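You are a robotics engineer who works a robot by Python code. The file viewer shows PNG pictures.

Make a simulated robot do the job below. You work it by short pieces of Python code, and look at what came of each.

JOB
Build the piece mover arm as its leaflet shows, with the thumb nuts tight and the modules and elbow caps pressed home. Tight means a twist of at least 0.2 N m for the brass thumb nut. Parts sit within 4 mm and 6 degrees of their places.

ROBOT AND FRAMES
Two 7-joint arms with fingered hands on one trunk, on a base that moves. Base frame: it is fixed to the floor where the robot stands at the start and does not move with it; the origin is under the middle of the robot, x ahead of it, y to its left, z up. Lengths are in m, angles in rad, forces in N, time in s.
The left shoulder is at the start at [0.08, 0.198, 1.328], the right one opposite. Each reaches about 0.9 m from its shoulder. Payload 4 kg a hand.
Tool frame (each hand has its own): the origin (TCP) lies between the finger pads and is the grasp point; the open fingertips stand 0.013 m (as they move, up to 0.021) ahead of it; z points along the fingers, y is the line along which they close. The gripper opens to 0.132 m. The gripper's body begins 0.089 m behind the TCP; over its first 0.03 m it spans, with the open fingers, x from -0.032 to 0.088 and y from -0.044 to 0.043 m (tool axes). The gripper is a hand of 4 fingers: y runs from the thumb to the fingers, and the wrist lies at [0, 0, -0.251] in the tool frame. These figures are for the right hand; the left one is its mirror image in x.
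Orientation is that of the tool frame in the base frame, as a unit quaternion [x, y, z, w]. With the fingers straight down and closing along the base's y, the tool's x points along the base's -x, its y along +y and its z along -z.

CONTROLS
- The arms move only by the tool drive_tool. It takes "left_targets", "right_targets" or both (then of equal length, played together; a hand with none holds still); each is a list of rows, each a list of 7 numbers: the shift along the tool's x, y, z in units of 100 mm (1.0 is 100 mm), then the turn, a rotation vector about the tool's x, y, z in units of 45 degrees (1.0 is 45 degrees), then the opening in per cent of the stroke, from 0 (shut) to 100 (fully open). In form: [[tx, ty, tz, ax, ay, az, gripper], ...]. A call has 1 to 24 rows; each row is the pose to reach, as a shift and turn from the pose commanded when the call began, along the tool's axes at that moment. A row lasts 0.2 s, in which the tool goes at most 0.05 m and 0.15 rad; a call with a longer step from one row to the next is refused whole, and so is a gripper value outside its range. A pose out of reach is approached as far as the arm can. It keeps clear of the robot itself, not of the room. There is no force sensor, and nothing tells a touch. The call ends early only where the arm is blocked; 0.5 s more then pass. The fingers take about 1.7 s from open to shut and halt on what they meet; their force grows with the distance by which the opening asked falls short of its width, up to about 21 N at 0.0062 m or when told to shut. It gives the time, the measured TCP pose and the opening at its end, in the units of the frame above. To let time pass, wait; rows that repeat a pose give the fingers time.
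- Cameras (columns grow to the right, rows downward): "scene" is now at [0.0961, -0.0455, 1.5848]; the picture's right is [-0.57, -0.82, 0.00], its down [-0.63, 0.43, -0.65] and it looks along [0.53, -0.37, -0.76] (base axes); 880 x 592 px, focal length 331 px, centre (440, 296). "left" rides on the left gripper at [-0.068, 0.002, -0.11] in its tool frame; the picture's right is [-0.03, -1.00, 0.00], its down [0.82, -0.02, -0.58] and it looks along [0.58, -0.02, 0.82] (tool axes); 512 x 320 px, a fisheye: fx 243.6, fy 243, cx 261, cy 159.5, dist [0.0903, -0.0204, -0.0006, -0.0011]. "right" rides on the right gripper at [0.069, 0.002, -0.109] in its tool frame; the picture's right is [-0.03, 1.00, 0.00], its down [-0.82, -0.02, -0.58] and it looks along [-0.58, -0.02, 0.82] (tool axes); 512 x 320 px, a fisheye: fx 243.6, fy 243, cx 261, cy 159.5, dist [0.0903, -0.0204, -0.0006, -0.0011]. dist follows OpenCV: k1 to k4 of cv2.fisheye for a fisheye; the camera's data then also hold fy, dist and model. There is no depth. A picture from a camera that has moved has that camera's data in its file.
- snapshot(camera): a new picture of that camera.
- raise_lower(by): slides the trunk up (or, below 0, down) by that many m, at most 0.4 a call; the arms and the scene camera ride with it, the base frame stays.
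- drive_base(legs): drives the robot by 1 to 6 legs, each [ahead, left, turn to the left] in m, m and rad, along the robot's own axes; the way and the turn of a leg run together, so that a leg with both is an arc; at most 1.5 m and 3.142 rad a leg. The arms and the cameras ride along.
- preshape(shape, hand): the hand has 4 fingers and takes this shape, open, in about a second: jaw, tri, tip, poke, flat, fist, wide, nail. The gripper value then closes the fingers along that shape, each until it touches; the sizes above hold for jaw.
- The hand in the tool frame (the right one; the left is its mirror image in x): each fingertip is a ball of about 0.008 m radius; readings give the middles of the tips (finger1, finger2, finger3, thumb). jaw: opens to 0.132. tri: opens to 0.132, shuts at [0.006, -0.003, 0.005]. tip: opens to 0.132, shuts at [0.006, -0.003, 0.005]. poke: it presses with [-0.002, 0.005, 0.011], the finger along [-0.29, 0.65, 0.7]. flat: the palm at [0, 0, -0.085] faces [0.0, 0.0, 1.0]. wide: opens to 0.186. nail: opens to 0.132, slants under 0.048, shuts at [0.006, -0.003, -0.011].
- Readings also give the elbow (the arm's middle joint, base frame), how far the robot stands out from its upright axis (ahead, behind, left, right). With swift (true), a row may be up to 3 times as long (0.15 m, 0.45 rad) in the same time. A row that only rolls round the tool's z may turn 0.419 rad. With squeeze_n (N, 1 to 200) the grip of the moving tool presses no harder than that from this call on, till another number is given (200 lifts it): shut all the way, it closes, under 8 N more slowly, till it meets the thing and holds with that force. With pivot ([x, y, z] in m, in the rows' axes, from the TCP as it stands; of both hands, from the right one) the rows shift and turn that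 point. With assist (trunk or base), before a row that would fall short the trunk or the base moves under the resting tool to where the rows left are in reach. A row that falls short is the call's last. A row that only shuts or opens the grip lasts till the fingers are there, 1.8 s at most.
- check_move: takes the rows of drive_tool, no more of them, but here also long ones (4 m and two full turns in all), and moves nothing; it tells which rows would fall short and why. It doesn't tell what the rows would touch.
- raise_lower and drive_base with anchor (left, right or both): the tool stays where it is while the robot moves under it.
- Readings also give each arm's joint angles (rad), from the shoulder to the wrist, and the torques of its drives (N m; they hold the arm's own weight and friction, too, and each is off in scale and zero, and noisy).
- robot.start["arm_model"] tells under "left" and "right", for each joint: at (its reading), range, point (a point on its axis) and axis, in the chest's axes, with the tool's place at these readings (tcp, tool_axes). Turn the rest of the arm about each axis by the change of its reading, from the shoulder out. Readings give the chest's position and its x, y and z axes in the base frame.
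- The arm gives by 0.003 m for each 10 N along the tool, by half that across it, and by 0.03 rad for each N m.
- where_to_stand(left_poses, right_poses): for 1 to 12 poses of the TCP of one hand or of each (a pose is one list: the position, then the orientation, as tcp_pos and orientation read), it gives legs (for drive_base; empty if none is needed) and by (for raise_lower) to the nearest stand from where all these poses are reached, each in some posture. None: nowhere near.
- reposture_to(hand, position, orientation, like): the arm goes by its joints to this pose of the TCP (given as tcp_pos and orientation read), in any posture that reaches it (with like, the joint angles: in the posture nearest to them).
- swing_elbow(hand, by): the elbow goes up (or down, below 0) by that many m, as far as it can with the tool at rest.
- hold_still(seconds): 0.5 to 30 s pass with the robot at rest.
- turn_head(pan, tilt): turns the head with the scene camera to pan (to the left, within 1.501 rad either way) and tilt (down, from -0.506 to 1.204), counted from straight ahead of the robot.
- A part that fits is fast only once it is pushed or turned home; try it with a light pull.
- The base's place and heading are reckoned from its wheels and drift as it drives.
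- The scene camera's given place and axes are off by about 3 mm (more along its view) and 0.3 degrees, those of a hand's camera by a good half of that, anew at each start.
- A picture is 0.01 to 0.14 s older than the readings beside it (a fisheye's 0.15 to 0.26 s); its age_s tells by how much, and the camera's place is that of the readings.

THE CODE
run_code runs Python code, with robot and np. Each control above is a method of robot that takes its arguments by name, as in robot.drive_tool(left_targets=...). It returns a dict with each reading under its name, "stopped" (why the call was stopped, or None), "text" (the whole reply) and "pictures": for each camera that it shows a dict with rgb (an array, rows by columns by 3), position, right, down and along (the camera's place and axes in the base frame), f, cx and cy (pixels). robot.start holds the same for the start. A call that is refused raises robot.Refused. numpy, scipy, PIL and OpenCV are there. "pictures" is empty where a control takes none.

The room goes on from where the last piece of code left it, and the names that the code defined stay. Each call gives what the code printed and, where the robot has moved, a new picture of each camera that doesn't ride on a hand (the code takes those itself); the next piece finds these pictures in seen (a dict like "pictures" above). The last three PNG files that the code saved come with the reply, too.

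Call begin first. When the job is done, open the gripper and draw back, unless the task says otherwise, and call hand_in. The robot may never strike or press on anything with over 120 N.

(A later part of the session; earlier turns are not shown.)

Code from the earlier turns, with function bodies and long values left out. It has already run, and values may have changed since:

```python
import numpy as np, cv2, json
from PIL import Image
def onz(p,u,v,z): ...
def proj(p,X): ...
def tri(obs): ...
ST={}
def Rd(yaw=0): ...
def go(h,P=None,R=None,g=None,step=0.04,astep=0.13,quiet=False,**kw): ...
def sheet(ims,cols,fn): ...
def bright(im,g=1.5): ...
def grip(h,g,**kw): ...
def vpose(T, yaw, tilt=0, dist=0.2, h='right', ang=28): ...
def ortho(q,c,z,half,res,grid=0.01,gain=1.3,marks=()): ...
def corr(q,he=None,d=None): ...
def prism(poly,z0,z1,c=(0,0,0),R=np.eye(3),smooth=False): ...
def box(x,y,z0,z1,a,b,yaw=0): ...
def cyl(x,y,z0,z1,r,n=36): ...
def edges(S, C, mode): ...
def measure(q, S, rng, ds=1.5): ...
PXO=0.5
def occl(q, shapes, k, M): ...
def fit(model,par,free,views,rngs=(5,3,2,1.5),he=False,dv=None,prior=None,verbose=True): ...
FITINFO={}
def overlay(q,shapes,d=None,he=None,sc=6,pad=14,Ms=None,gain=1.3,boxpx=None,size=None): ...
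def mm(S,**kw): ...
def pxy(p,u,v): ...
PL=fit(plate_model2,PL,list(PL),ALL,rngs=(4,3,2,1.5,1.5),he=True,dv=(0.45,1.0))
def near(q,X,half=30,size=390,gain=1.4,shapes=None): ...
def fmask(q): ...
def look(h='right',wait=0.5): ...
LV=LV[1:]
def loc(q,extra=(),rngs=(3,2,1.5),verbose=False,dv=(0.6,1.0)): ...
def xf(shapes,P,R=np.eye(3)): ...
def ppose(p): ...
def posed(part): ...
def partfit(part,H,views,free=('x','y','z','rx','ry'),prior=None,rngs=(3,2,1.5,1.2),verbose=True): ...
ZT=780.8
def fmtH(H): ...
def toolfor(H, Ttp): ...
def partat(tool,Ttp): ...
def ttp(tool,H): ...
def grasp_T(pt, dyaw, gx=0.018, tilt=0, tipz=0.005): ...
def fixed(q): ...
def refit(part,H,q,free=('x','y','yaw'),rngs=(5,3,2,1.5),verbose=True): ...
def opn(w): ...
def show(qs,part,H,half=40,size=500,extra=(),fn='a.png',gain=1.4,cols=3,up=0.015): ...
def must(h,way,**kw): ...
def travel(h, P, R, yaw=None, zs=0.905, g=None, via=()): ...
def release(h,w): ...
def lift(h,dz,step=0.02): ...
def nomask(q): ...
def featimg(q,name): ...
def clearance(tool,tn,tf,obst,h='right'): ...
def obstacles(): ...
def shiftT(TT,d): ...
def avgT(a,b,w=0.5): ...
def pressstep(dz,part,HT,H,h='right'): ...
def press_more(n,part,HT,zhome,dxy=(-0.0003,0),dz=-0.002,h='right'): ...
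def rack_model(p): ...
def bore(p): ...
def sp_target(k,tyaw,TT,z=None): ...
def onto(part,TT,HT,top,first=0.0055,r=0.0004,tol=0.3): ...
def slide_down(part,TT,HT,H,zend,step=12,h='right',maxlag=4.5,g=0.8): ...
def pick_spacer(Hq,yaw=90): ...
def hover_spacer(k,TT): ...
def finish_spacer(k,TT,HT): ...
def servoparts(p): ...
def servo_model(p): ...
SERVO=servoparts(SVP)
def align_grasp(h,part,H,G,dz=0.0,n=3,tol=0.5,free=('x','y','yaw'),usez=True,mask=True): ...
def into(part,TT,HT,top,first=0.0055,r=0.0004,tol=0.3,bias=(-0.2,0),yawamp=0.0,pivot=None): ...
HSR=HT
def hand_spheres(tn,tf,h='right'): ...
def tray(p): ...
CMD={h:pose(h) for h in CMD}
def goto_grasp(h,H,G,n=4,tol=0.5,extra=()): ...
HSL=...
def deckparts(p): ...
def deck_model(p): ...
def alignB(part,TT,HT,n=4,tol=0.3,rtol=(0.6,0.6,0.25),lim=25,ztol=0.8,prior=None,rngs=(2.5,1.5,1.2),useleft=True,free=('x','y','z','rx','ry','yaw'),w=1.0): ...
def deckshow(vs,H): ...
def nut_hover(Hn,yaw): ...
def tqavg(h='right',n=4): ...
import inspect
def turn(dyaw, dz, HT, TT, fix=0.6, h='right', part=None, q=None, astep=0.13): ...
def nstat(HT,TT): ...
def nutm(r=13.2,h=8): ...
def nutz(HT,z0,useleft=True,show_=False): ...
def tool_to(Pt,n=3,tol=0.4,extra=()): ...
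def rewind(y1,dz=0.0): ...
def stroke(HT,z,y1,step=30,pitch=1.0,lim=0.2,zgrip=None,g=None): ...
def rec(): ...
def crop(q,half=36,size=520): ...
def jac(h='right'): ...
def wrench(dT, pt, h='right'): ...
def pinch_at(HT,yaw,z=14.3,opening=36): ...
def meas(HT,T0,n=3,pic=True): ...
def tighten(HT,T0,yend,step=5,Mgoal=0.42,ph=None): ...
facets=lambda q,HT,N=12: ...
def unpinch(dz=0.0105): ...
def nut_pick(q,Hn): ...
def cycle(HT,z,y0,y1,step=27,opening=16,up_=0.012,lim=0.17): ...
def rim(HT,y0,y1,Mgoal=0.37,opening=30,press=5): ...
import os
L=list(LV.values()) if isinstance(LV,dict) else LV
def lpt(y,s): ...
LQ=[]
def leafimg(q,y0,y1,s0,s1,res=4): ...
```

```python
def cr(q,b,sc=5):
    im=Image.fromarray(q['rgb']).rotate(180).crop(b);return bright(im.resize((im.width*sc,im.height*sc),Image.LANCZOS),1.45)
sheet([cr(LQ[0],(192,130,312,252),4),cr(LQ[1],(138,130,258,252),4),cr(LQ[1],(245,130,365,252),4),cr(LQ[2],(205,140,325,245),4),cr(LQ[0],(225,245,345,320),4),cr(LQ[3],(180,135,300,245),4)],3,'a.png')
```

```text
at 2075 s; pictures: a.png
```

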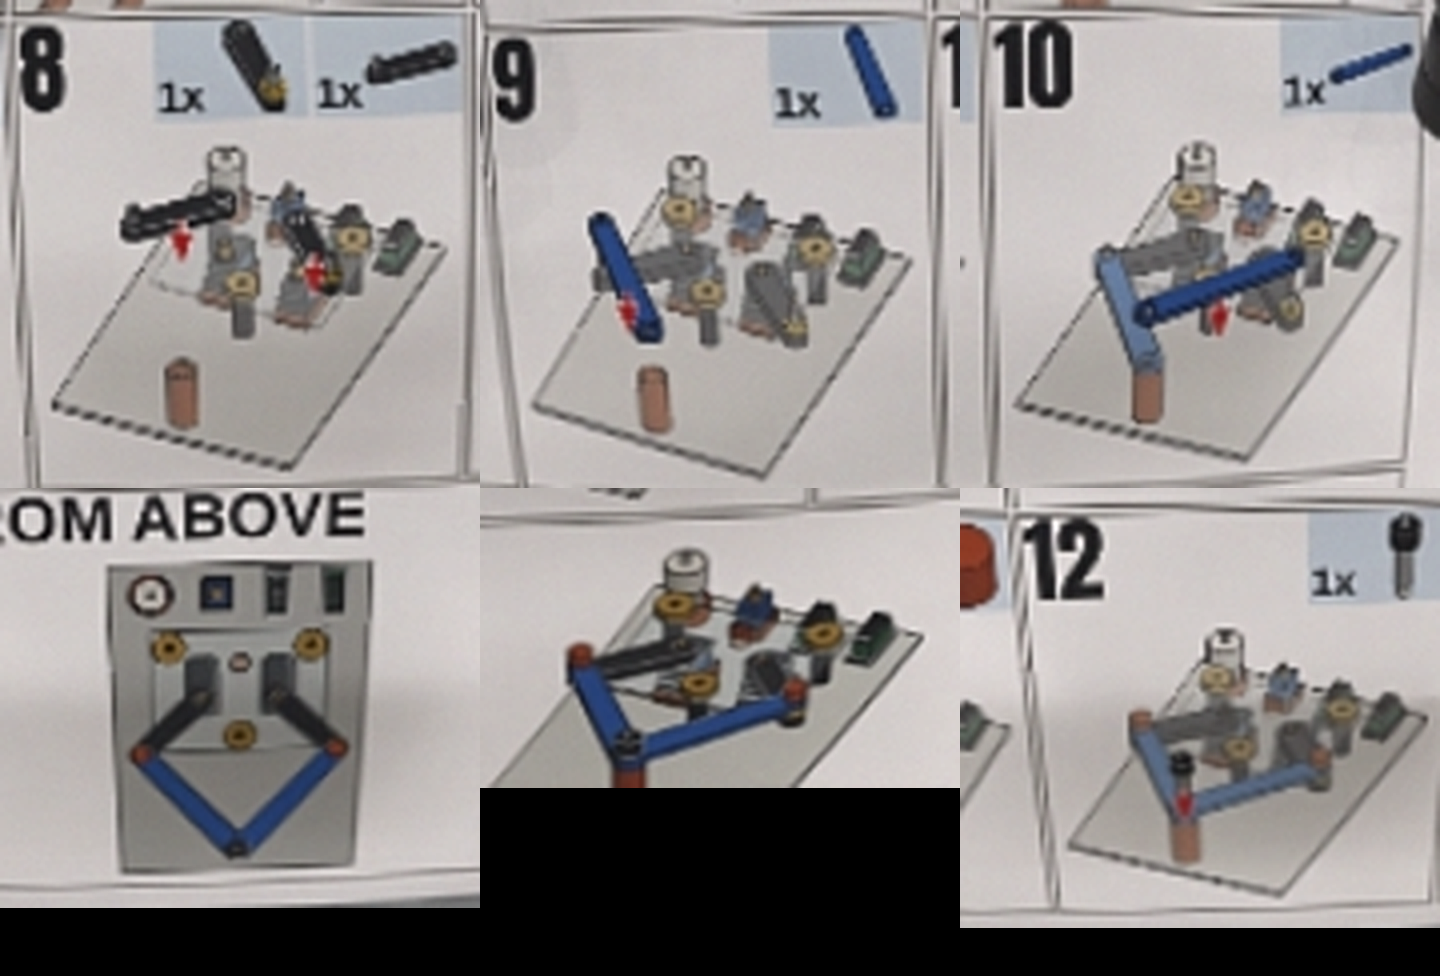

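```python
must('right',[(np.array([0.56,-0.27,0.92]),Rd(0),None)])
AV=[]
Tg=[0.499,-0.488,0.79]
for yw,tl,d in[(0,25,0.19),(0,-5,0.22),(80,0,0.21),(-70,0,0.21),(150,10,0.2)]:
    P,R=vpose(Tg,yw,tl,d,ang=28);c=clearance((P,R),74,74,obstacles());print(yw,P,c)
    if min(c.values())<20: continue
    try: travel('right',P,R,yaw=yw,zs=max(0.91,P[2]))
    except RuntimeError as e: print(e);continue
    AV.append(fixed(look()))
sheet([near(q,Tg,half=75,size=520,gain=1.8).rotate(180) for q in AV],3,'a.png')
```

```text
0 [ 0.5047 -0.4904  0.8512] {'armP': 42.2, 'toolpin': 43.7, 'table': 50.2, 'rack': 61.4}
SKIP [array([ 0.505, -0.49 ,  0.851])] right hand would fall short: row 1 (row 1: the arm is stretched; short by 0.04 m and 0.0 rad; the last pose is in reach with the trunk moved by -0.05 m; with assist the robot looks for a place from which the rows are in reach)
unreachable
0 [ 0.457  -0.4904  0.871 ] {'armP': 67.3, 'toolpin': 70.9, 'table': 75.6, 'rack': 91.5}
80 [ 0.4961 -0.5181  0.8655] {'table': 71.7, 'armP': 74.1, 'leaflet': 74.3, 'toolpin': 151.6}
-70 [ 0.4865 -0.4605  0.8655] {'toolpin': 54.7, 'table': 71.7, 'armP': 78.9, 'rack': 81.0}
150 [ 0.5118 -0.4927  0.8601] {'toolpin': 50.2, 'armP': 56.1, 'table': 63.2, 'rack': 74.5}
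at 2104 s; pictures: scene, a.png
```

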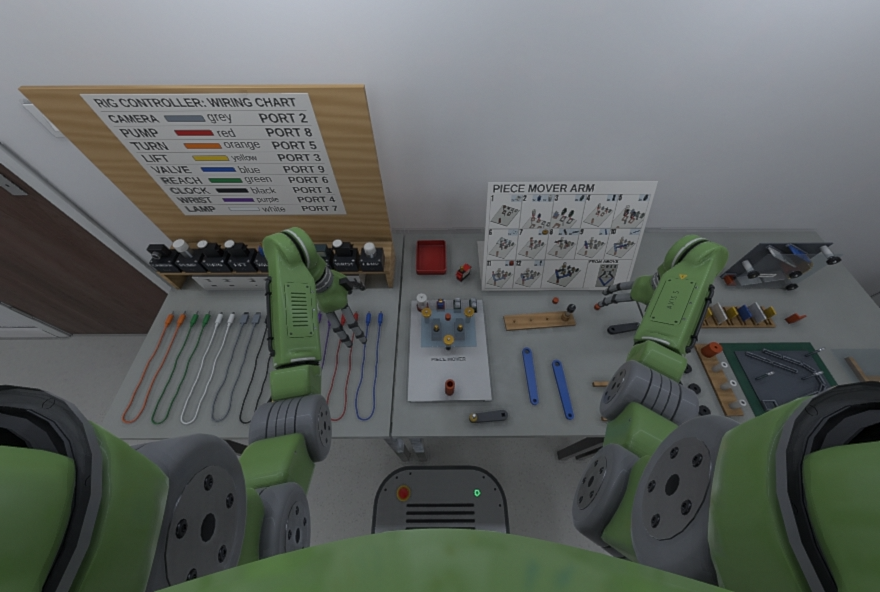

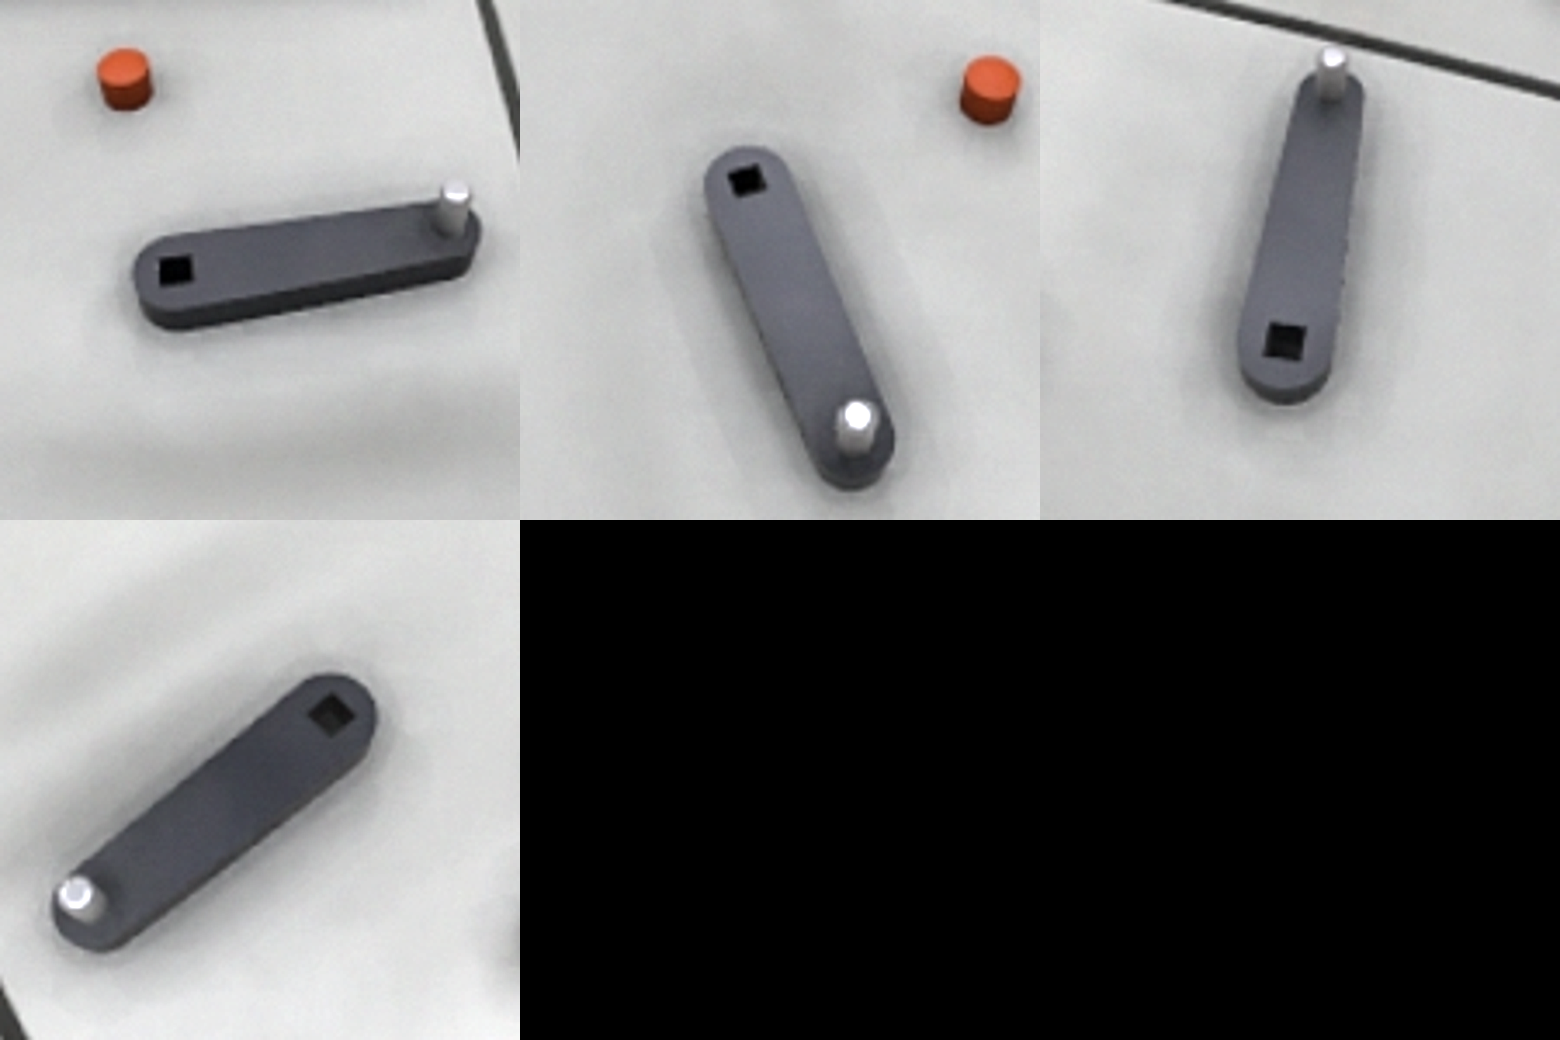

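```python
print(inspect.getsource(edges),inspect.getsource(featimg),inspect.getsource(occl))
def stadium(L,r1,r2,n=10,m=14):
    a=np.arcsin((r1-r2)/L)
    t2=np.linspace(-np.pi/2+a,np.pi/2-a,n+1);t1=np.linspace(np.pi/2-a,3*np.pi/2+a,n+1)
    A=np.c_[L+r2*np.cos(t2),r2*np.sin(t2)];B=np.c_[r1*np.cos(t1),r1*np.sin(t1)];s=np.linspace(0,1,m+1)[1:-1,None]
    return np.r_[A,A[-1]*(1-s)+B[0]*s,B,B[-1]*(1-s)+A[0]*s]
def uarm(p):
    L=[mm(prism(stadium(p['L'],p['r1'],p['r2']),0,p['t'],smooth=True),feat='dark',thr=12,mode='tbs',draw='tbsf'),
       mm(box(0,0,p['t']-0.3,p['t'],p['s'],p['s']),feat='dark',thr=8,mode='T'),
       mm(cyl(p['L'],0,p['t'],p['hp'],p['rp'],16),feat='light',thr=8,mode='s',draw='tbsf')]
    return L
UP=dict(L=70,r1=11,r2=9.5,t=10,s=8.5,hp=26,rp=3.8)
p=dict(UP,x=495,y=-453,z=ZT,rx=0,ry=0,yaw=-83)
mod=lambda p:xf(uarm(p),*ppose(p))
p=fit(mod,p,['x','y','yaw'],AV,rngs=(8,5,3),dv=(0.3,0.5))
p=fit(mod,p,['x','y','yaw','L','r1','r2','t','s','rp'],AV,rngs=(3,2,1.5,1.2),dv=(0.3,0.5))
D=FITINFO['D'];AVc=[dict(corr(q,None,d),cam='fixed') for q,d in zip(AV,D)]
sheet([overlay(q,mod(p),size=(760,700),gain=1.8).rotate(180) for q in AVc],2,'a.png')
```

```text
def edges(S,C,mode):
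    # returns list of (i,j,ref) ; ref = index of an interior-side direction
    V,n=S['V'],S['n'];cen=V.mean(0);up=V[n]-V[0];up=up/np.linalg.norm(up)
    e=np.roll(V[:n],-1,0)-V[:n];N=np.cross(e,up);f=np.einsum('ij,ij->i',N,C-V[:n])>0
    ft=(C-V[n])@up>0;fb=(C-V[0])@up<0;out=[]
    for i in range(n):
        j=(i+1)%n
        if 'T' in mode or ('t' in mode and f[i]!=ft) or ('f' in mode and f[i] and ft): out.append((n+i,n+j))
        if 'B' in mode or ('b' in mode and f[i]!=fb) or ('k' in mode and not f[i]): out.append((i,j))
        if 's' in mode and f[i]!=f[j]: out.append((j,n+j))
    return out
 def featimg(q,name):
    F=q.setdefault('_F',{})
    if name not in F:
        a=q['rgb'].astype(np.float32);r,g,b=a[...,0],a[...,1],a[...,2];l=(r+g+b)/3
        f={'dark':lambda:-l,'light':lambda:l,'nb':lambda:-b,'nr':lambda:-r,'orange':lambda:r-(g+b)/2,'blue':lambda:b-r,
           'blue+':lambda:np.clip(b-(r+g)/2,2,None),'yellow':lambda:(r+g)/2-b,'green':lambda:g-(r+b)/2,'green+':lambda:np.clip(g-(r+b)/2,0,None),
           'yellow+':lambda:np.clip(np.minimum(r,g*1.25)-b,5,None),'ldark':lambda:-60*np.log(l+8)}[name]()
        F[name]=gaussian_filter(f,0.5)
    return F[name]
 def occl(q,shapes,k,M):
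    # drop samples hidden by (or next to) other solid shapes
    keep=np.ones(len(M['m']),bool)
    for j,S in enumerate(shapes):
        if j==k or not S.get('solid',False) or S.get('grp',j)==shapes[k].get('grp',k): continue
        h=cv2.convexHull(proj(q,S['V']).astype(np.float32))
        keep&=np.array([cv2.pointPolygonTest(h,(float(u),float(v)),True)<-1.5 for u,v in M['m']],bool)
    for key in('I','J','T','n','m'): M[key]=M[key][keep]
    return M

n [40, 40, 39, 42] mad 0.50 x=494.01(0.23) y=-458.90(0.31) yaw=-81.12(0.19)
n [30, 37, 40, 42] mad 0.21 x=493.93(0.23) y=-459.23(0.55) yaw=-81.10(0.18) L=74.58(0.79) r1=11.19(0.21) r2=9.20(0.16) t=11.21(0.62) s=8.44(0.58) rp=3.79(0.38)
at 2104 s; pictures: a.png
```

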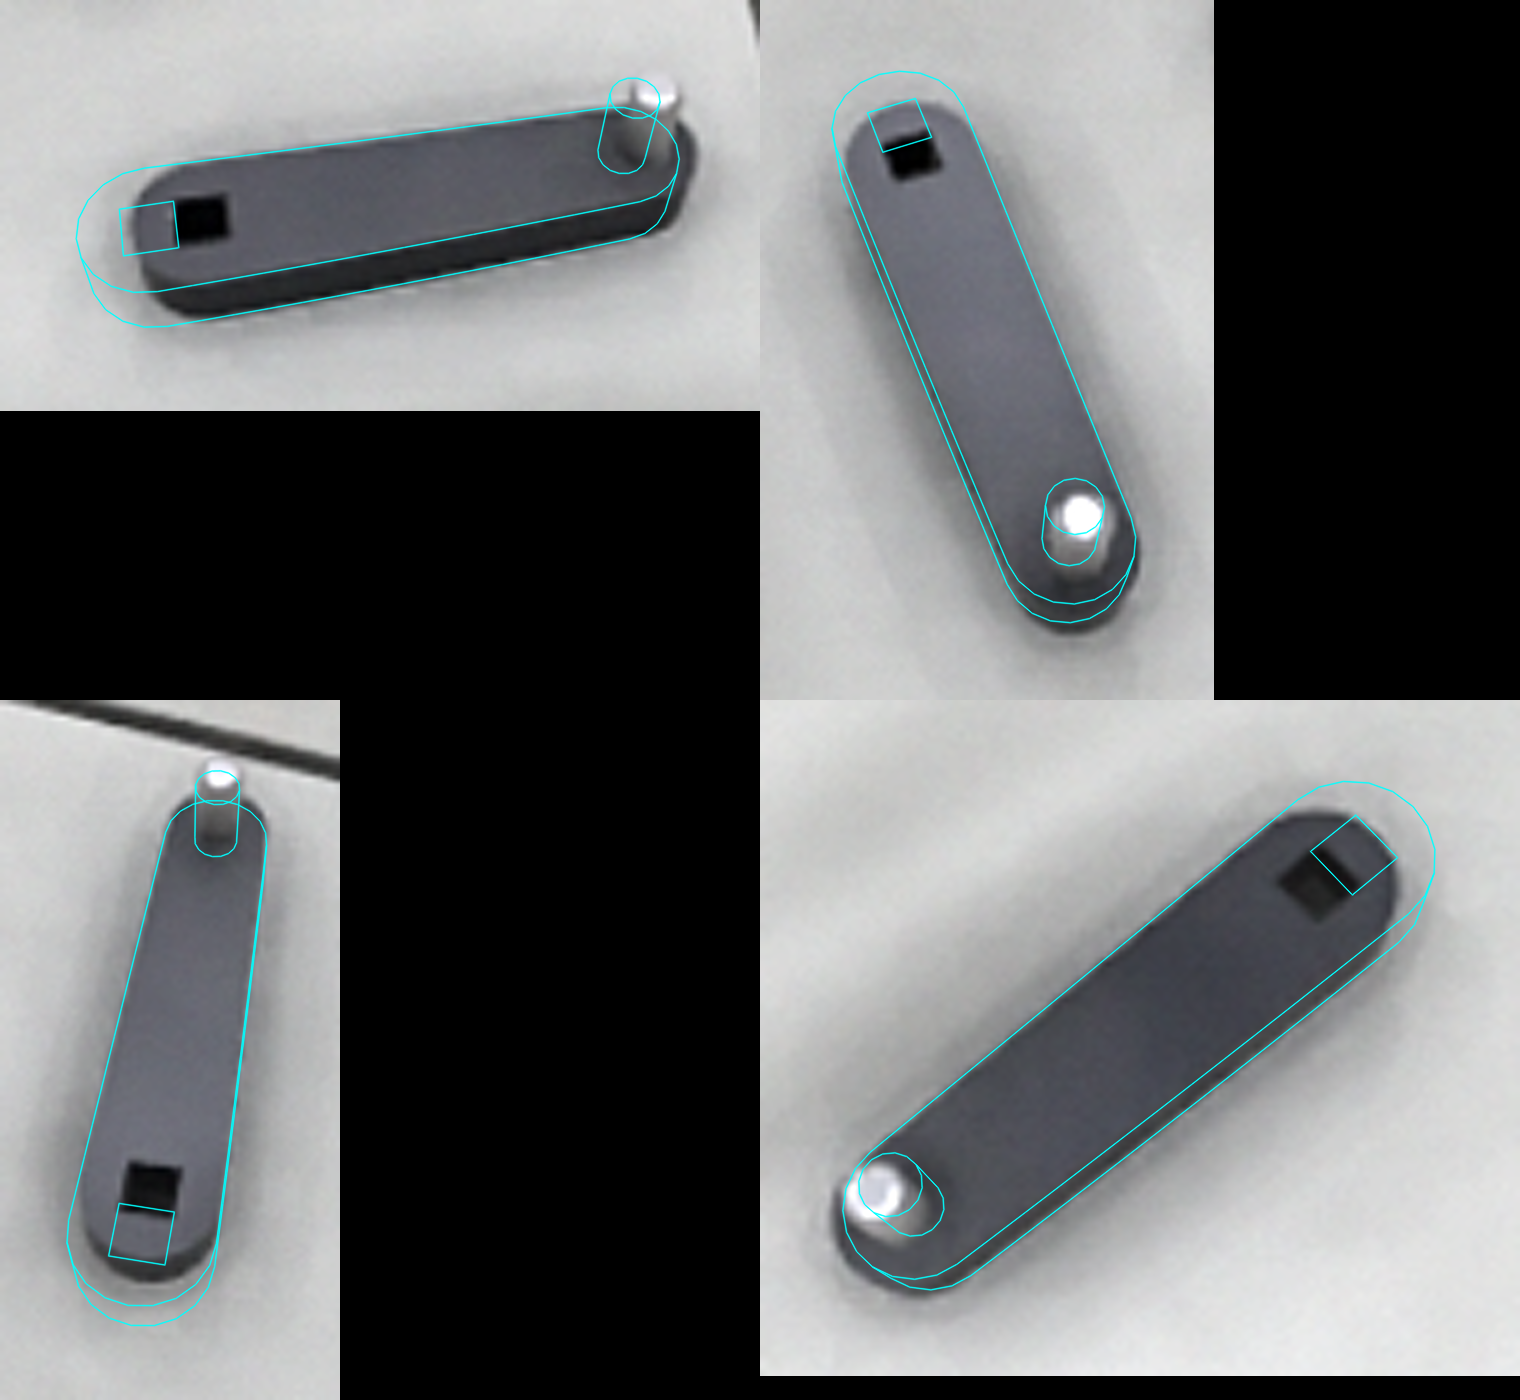

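```python
p.update(x=495.1,y=-466.6,L=70,t=11,r1=11,r2=9.2)
p=fit(mod,p,['x','y','yaw','L','r1','r2','t','s','rp'],AV,rngs=(3,2,1.5,1.2,1.2),dv=(0.3,0.5))
D=FITINFO['D'];AVc=[dict(corr(q,None,d),cam='fixed') for q,d in zip(AV,D)]
def blob(q,X,r=6,thr=0.85):
    u,v=proj(q,X)[0];ui,vi=int(round(u)),int(round(v));a=q['rgb'][vi-r:vi+r+1,ui-r:ui+r+1].astype(float).mean(2);m=np.clip(a-thr*a.max(),0,None)
    yy,xx=np.mgrid[:2*r+1,:2*r+1];return ui-r+(m*xx).sum()/m.sum()+PXO,vi-r+(m*yy).sum()/m.sum()+PXO
P0,R0=ppose(p);X=P0+R0@np.array([p['L'],0,p['hp']])*1e-3
Xt,e=tri([(q,*blob(q,X)) for q in AVc]);print(R0.T@(Xt-P0)*1000,e*1000)
p['hp']=(Xt[2]-P0[2])*1000
sheet([overlay(q,mod(p),size=(760,700),gain=1.8).rotate(180) for q in AVc],2,'a.png')
```

```text
n [83, 74, 81, 80] mad 0.18 x=494.97(0.18) y=-466.33(0.20) yaw=-81.02(0.11) L=69.97(0.22) r1=11.04(0.11) r2=8.96(0.12) t=11.71(0.34) s=8.20(0.16) rp=3.91(0.17)
[69.91    0.1689 25.4299] [0.306  0.8075 0.4624 0.828 ]
at 2104 s; pictures: a.png
```

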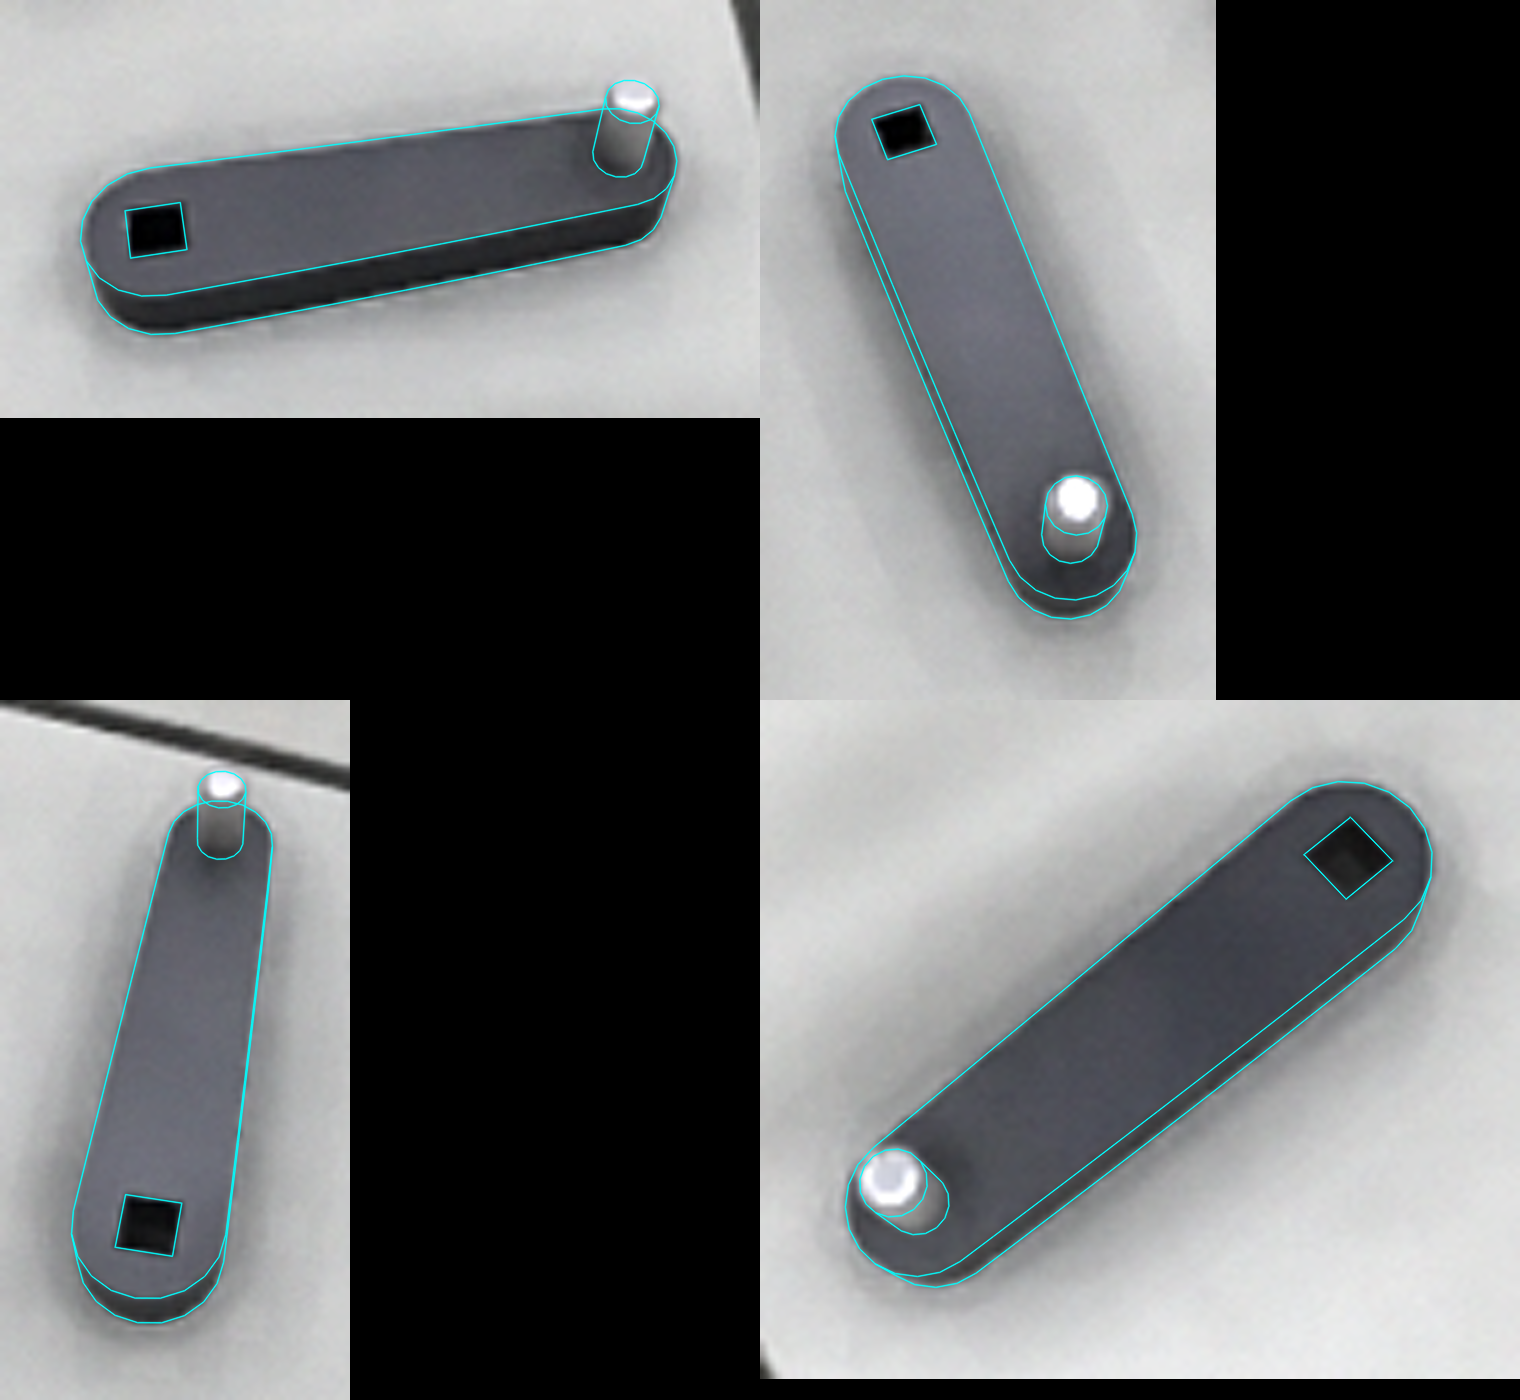

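```python
UP=dict(L=70,r1=11.04,r2=9.0,t=11.9,s=8.2,hp=25.8,rp=3.95);UARM=uarm(UP)
HAP=dict(x=p['x'],y=p['y'],z=ZT,rx=0,ry=0,yaw=p['yaw'])
SV=[];Tg=[0.479,-0.026,0.838]
for yw,tl,d in[(135,10,0.175),(215,5,0.18),(70,-10,0.185),(0,-10,0.185),(-70,-10,0.185)]:
    P,R=vpose(Tg,yw,tl,d,ang=28);c=clearance((P,R),74,74,obstacles());print(yw,P,c)
    if min(c.values())<15: continue
    try: travel('right',P,R,yaw=yw,zs=max(0.905,P[2]))
    except RuntimeError as e: print(e);continue
    SV.append(loc(look()))
sheet([near(q,Tg,half=65,size=520,gain=1.5).rotate(180) for q in SV],3,'a.png')
print(fmtH(HSL),fmtH(HSR),[(S.get('feat'),np.round(S['V'].min(0)*1000,1),np.round(S['V'].max(0)*1000,1)) for S in SERVO])
```

```text
135 [ 0.4847 -0.0284  0.8843] {'studL': 26.6, 'nutL': 27.2, 'deck': 37.8, 'pump': 38.2}
215 [ 0.4872 -0.0173  0.8882] {'studR': 32.5, 'nutR': 32.6, 'deck': 43.2, 'spR': 46.3}
70 [ 0.4719 -0.0525  0.8874] {'nutR': 30.6, 'studR': 32.1, 'deck': 40.9, 'nutF': 44.4}
0 [ 0.4516 -0.0284  0.8874] {'deck': 41.2, 'servoL': 47.4, 'servoR': 50.1, 'nutL': 53.6}
-70 [ 0.4674 -0.0011  0.8874] {'nutL': 30.3, 'studL': 31.0, 'pump': 37.2, 'deck': 41.0}
x=488.90 y=3.61 z=789.45 rx=0.00 ry=0.00 yaw=0.41 x=489.32 y=-56.38 z=789.45 rx=0.00 ry=0.00 yaw=0.41 [('nr', array([-19.8,  -9.8,   0. ]), array([19.8,  9.8, 35.9])), ('nr', array([-26.7,  -9.7,  27.3]), array([26.7,  9.7, 29.5])), ('yellow+', array([-15.4,  -5.3,  42. ]), array([-4.9,  5.3, 55.6])), (None, array([-16.6,  -6.5,  35.9]), array([-3.6,  6.5, 42. ]))]
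at 2129 s; pictures: scene, a.png
```

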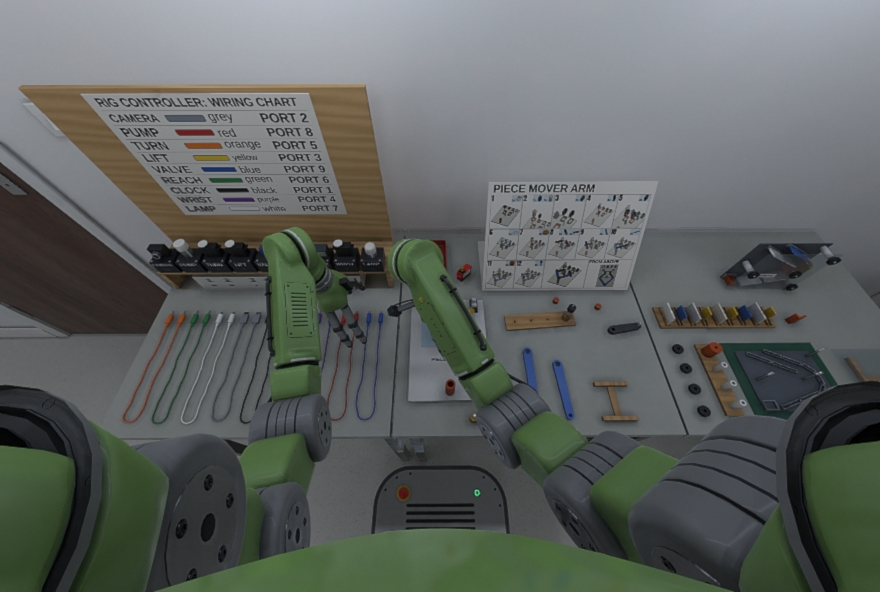

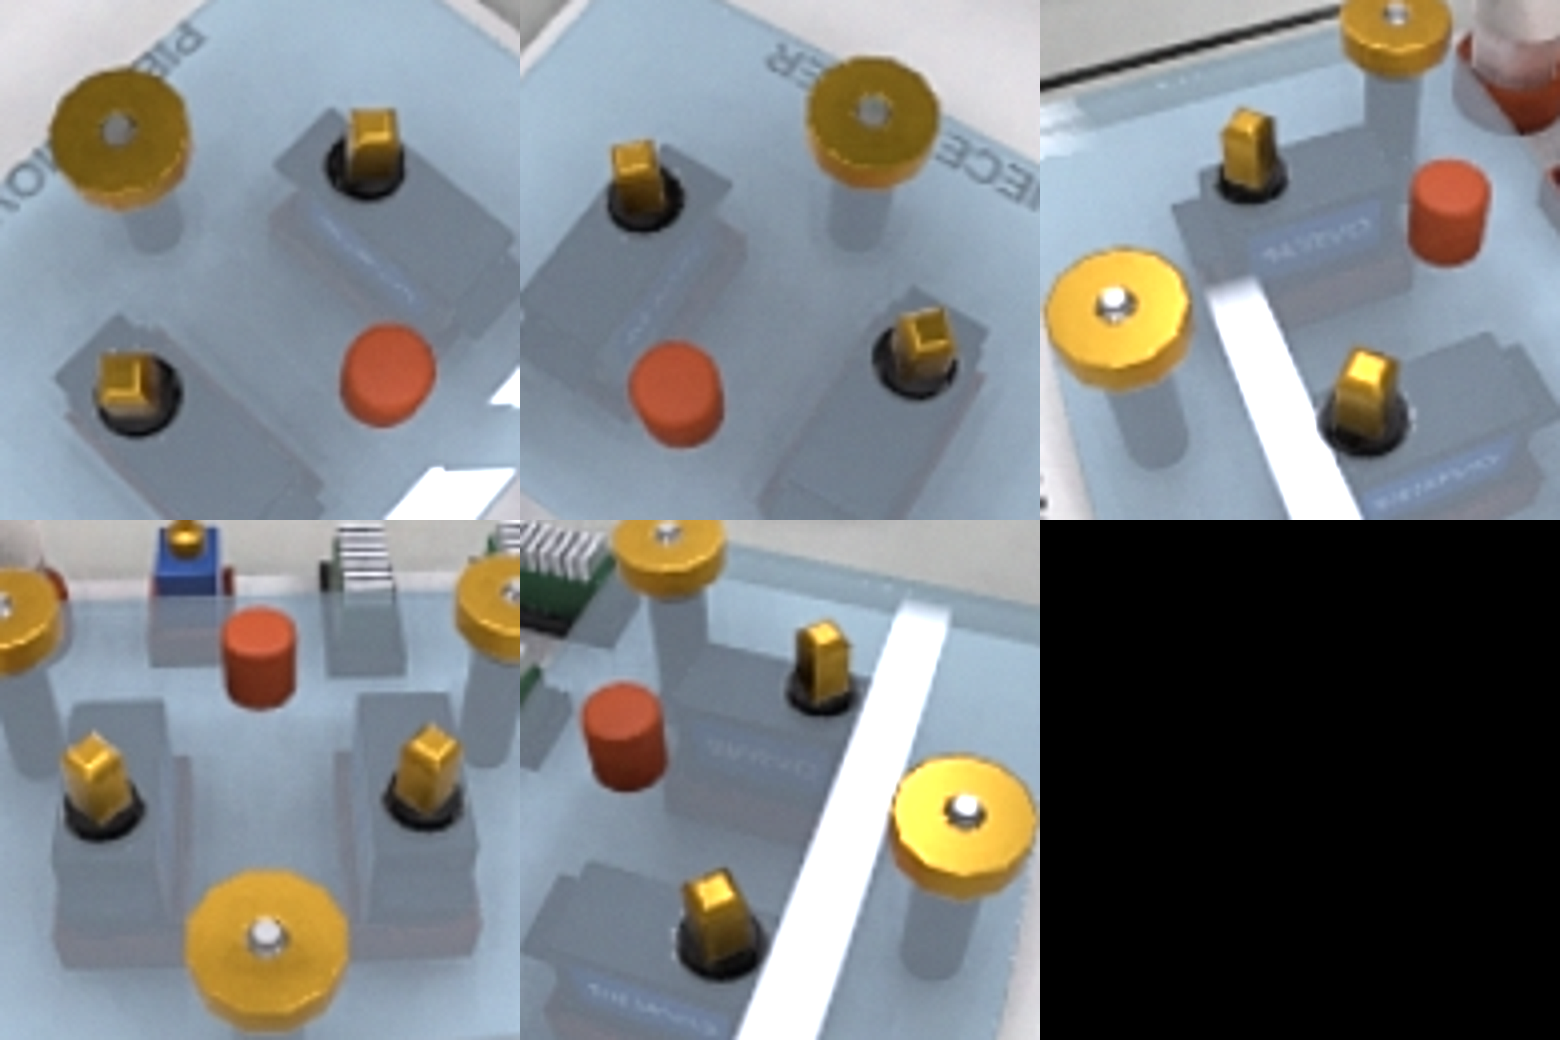

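```python
def shaft(p):
    a=mm(box(p['x'],p['y'],p['z0'],p['z1']-1.2,p['s'],p['s'],p['yaw']),feat='yellow+',thr=8,mode='tbs',draw='tbsf')
    b=mm(cyl(p['x'],p['y'],p['z0']-1.2,p['z0'],p['rb']),feat='dark',thr=15,mode='tbs',draw='tbsf');a['solid']=True
    return [a,b]
SH={}
for s,v in(('L',30),('R',-30)):
    x,y=pxy(PL,-10,v);p=dict(x=x,y=y,z0=831.5,z1=845,s=7.6,yaw=45.4,rb=6.5)
    p=fit(shaft,p,['x','y','z1','s','yaw','z0','rb'],SV,rngs=(2.5,1.5,1.2,1.2));SH[s]=p;print(s,p['x']-x,p['y']-y)
sheet([overlay(q,shaft(SH[s]),size=(310,310),gain=1.5,pad=6).rotate(180) for s in 'LR' for q in SV],5,'a.png')
```

```text
n [54, 55, 59, 60, 59] mad 0.31 x=479.16(0.07) y=3.60(0.07) z1=846.07(0.23) s=6.83(0.14) yaw=45.68(2.35) z0=830.28(0.19) rb=7.57(0.08)
L 0.26310860081758847 0.05535621672211821
n [48, 57, 55, 62, 49] mad 0.32 x=479.60(0.07) y=-56.64(0.07) z1=845.71(0.25) s=7.25(0.15) yaw=46.12(2.26) z0=830.44(0.20) rb=7.65(0.08)
R 0.27767902907248754 -0.18143511157473569
at 2129 s; pictures: a.png
```

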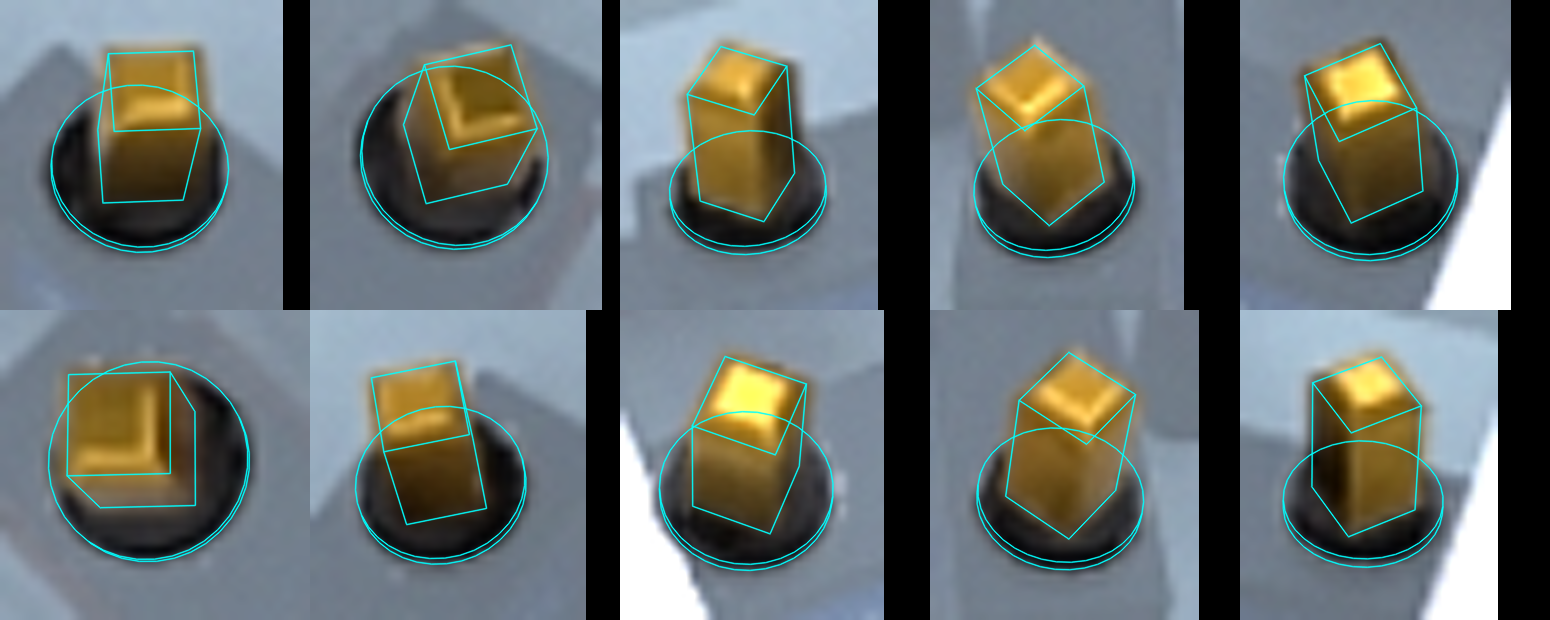

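```python
ZARM=831.6
HTL=dict(x=479.15,y=3.65,z=ZARM,rx=0,ry=0,yaw=135.41);HTR=dict(x=479.58,y=-56.6,z=ZARM,rx=0,ry=0,yaw=-134.59)
SHM={s:[mm(box(H['x'],H['y'],831.5,844.6,7.5,7.5,45.41),feat='yellow+',thr=8,mode='ts',draw='tbsf',col=(255,0,255))] for s,H in(('L',HTL),('R',HTR))}
for s0 in (34,38,42,46):
    G=grasp_T([s0*1e-3,0,0.009],0,0.0,0)
    for nm,H in(('pick',HAP),('L',HTL),('R',HTR)):
        ob={k:v for k,v in obstacles().items() if k not in('armP','table')}
        print(s0,nm,clearance(toolfor(H,G),17,17,ob),clearance(toolfor(H,G),24,24,ob))
```

```text
34 pick {'toolpin': 69.5, 'leaflet': 80.4, 'rack': 99.0, 'cap1': 137.1} {'toolpin': 69.5, 'leaflet': 75.2, 'rack': 98.6, 'cap1': 134.7}
34 L {'deck': 2.3, 'nutF': 4.0, 'servoL': 9.7, 'studF': 10.2} {'nutF': 0.5, 'deck': 2.3, 'studF': 7.3, 'spF': 14.2}
34 R {'deck': 2.2, 'nutF': 8.0, 'servoR': 9.7, 'nutR': 15.1} {'deck': 2.2, 'nutF': 3.4, 'studF': 11.7, 'nutR': 12.9}
38 pick {'toolpin': 72.4, 'leaflet': 79.8, 'rack': 102.9, 'cap1': 140.6} {'toolpin': 72.4, 'leaflet': 74.6, 'rack': 102.5, 'cap1': 138.2}
38 L {'deck': 2.3, 'nutF': 5.8, 'servoL': 12.6, 'studF': 12.7} {'deck': 2.3, 'nutF': 2.8, 'studF': 10.1, 'spF': 16.1}
38 R {'deck': 2.2, 'nutF': 9.8, 'servoR': 12.6, 'studF': 18.0} {'deck': 2.2, 'nutF': 5.6, 'studF': 14.1, 'nutR': 16.2}
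42 pick {'toolpin': 75.4, 'leaflet': 79.3, 'rack': 106.9, 'cap1': 144.1} {'leaflet': 74.0, 'toolpin': 75.4, 'rack': 106.4, 'cap1': 141.7}
42 L {'deck': 2.3, 'nutF': 8.1, 'studF': 15.5, 'servoL': 15.9} {'deck': 2.3, 'nutF': 5.5, 'studF': 13.2, 'spF': 18.3}
42 R {'deck': 2.2, 'nutF': 12.1, 'servoR': 15.9, 'studF': 20.4} {'deck': 2.2, 'nutF': 8.2, 'studF': 16.9, 'spF': 18.8}
46 pick {'toolpin': 78.5, 'leaflet': 78.7, 'rack': 110.8, 'cap1': 147.6} {'leaflet': 73.4, 'toolpin': 78.5, 'rack': 110.4, 'cap1': 145.3}
46 L {'deck': 2.3, 'nutF': 10.8, 'servoL': 18.2, 'studF': 18.6} {'deck': 2.3, 'nutF': 8.4, 'studF': 16.6, 'spF': 20.8}
46 R {'deck': 2.2, 'nutF': 14.7, 'servoR': 18.2, 'studF': 23.1} {'deck': 2.2, 'nutF': 11.1, 'studF': 20.0, 'servoR': 21.3}
at 2129 s; pictures: none, as the robot has not moved
```

```python
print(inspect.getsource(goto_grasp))
G=grasp_T([0.041,0,0.009],0,0.0,0)
P,R=toolfor(HAP,G);release('right',38)
travel('right',P+[0,0,0.04],R,yaw=HAP['yaw'],zs=0.905,via=[(0.44,-0.25),(0.46,-0.45)])
q=fixed(look());H=refit(UARM,HAP,q,rngs=(4,2.5,1.5))
P,R=toolfor(H,G);go('right',P+[-0.001,0,0.005],R,step=0.012,quiet=True)
q,H=align_grasp('right',UARM,H,G,dz=0.004,n=3,tol=0.6)
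show([q],UARM,dict(H),half=130,size=800,up=0.005,gain=1.8)
```

```text
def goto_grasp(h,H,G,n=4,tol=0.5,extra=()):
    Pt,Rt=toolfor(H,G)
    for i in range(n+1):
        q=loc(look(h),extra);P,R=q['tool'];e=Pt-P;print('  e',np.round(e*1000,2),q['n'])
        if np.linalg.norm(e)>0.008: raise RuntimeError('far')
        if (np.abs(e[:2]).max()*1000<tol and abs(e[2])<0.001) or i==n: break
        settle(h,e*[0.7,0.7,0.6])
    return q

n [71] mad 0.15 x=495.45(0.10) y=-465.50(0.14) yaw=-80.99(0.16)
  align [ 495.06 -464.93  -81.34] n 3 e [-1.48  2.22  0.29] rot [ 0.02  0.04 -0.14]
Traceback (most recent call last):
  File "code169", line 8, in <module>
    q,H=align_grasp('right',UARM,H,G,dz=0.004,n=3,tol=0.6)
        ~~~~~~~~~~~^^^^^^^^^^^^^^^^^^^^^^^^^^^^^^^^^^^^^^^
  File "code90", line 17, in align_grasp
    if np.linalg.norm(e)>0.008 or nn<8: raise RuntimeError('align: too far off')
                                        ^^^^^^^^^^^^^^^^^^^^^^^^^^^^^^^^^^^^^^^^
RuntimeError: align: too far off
at 2141 s; pictures: scene
```

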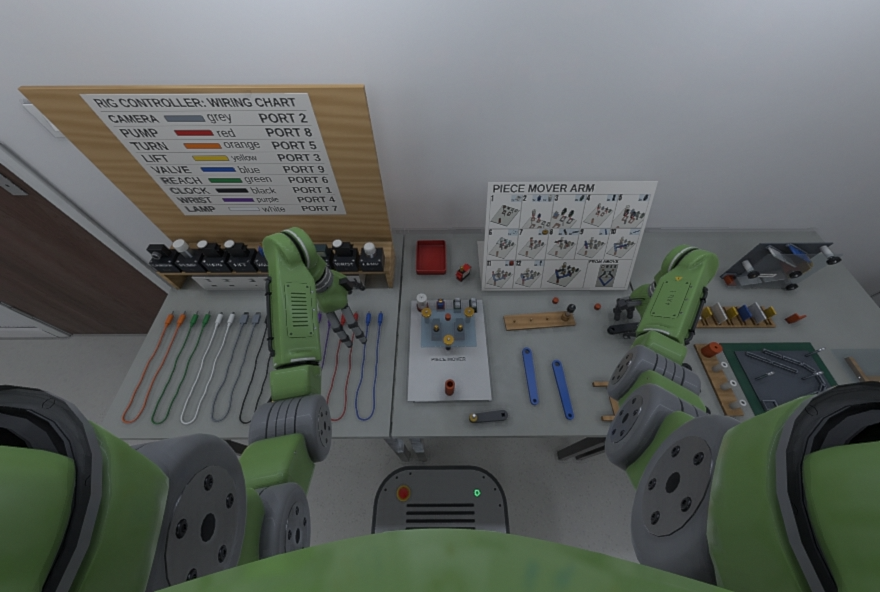

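```python
q=fixed(look());H=refit(UARM,H,nomask(q),rngs=(3,2,1.5))
show([q],UARM,H,half=120,size=900,up=0.005,gain=1.8); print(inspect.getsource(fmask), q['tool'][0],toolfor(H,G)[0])
```

```text
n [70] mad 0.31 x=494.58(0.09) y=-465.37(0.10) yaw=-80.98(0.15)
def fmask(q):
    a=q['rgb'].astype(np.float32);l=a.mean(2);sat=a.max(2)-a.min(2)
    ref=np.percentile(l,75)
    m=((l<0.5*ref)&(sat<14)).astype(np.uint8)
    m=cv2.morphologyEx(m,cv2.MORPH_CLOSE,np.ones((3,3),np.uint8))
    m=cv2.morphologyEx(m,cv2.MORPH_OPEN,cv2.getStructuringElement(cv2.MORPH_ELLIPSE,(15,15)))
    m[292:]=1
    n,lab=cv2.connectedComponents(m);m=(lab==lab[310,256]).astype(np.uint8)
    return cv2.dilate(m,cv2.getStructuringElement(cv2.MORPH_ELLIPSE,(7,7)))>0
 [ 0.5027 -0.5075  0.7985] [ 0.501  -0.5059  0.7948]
at 2142 s; pictures: scene, a.png
```

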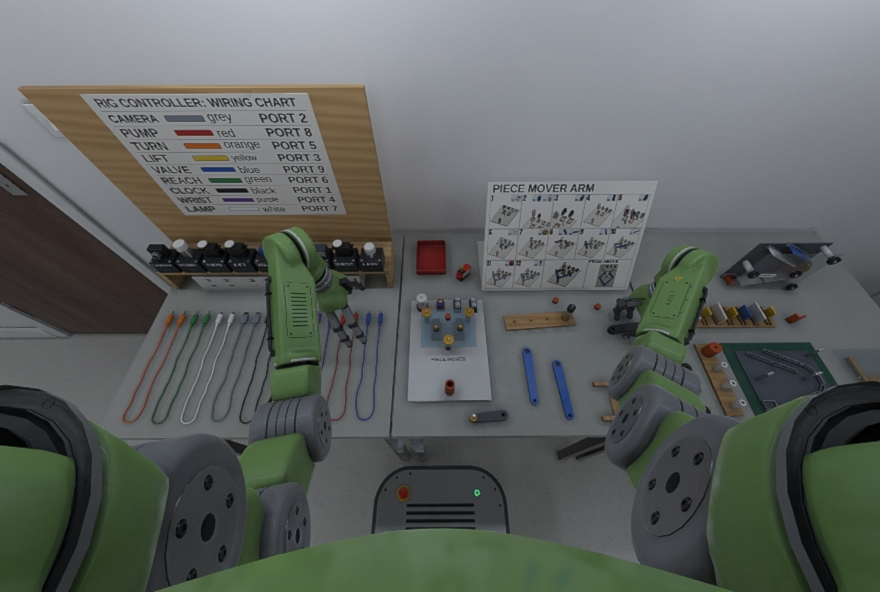

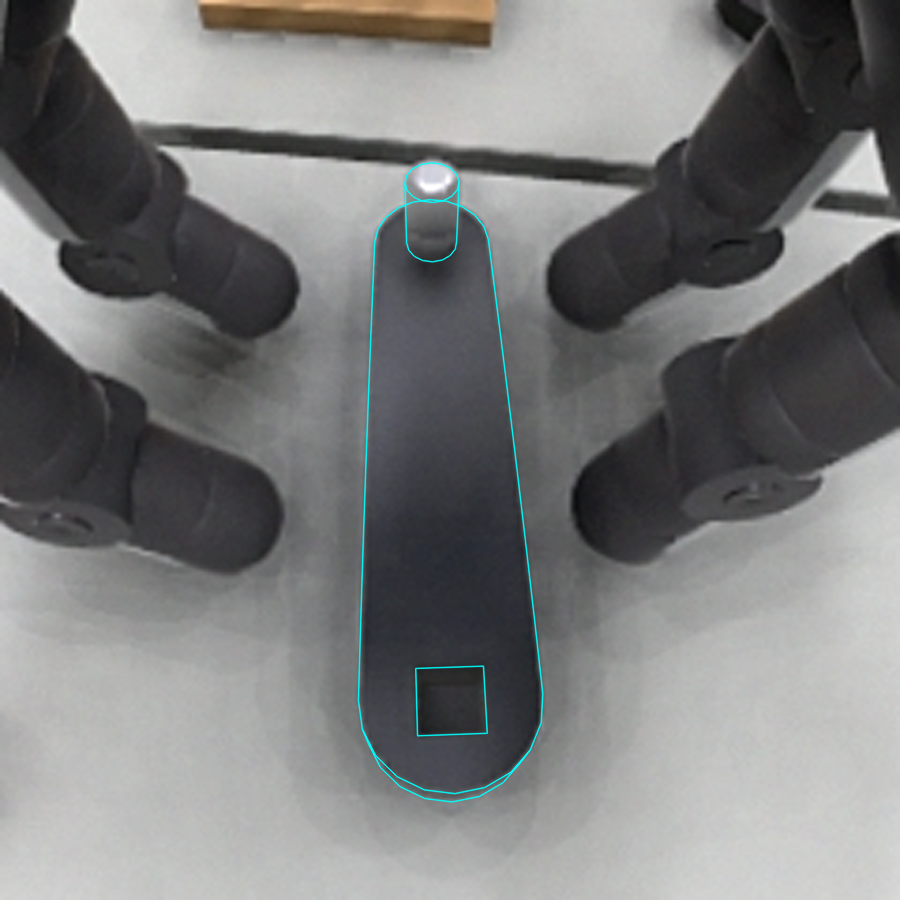

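```python
q,H=align_grasp('right',UARM,H,G,dz=0.003,n=2,tol=0.6,mask=False)
go('right',CMD['right'][0]+[-0.0003,0,toolfor(H,G)[0][2]-q['tool'][0][2]],step=0.002,quiet=True)
q0=fixed(look());H0=refit(UARM,H,nomask(q0),rngs=(2,1.5));print(q0['tool'][0])
grip('right',opn(22),squeeze_n=200);grip('right',0,squeeze_n=7);print(ST['right_grip_width']);grip('right',0,squeeze_n=12)
q1=fixed(look());H1=refit(UARM,H0,nomask(q1),rngs=(4,2.5,1.5));TT=ttp(q1['tool'],H1);print(TT[0],q1['tips'].round(1).tolist())
lift('right',0.012,step=0.004)
q2=fixed(look());H2=partfit(UARM,partat(q2['tool'],TT),[nomask(q2)],free=('x','y','z','rx','ry','yaw'));TT2=ttp(q2['tool'],H2);print(TT2[0],fmtH(H2))
sheet([overlay(q,posed(UARM)(H),size=(520,900),gain=1.8,pad=30).rotate(180) for q,H in [(q0,H0),(q1,H1),(q2,H2)]],3,'a.png')
```

```text
align [ 494.63 -465.42  -81.05] n 69 e [-1.69  1.67 -0.71] rot [0.02 0.05 0.15]
  align [ 495.35 -465.61  -80.93] n 68 e [-0.85  0.54 -0.48] rot [-0.05  0.07  0.27]
  align [ 495.45 -465.81  -80.93] n 72 e [ 0.2   0.63 -0.82] rot [-0.07  0.12  0.23]
n [71] mad 0.25 x=494.42(0.09) y=-466.13(0.09) yaw=-80.93(0.13)
[ 0.5006 -0.5067  0.7945]
0.0144
n [58] mad 0.25 x=494.80(0.09) y=-466.14(0.09) yaw=-81.18(0.18)
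[0.0409 0.0005 0.0136] [[18.6, 14.1, 5.4], [-18.3, 14.2, 5.7], [-17.8, -14.0, 5.4], [18.7, -13.8, 4.5]]
n [34] mad 0.30 x=494.84(0.18) y=-465.46(0.29) z=792.09(0.38) rx=0.12(0.75) ry=-0.27(0.97) yaw=-81.28(0.19)
[0.0406 0.0007 0.0136] x=494.84 y=-465.46 z=792.09 rx=0.12 ry=-0.27 yaw=-81.28
at 2153 s; pictures: scene, a.png
```

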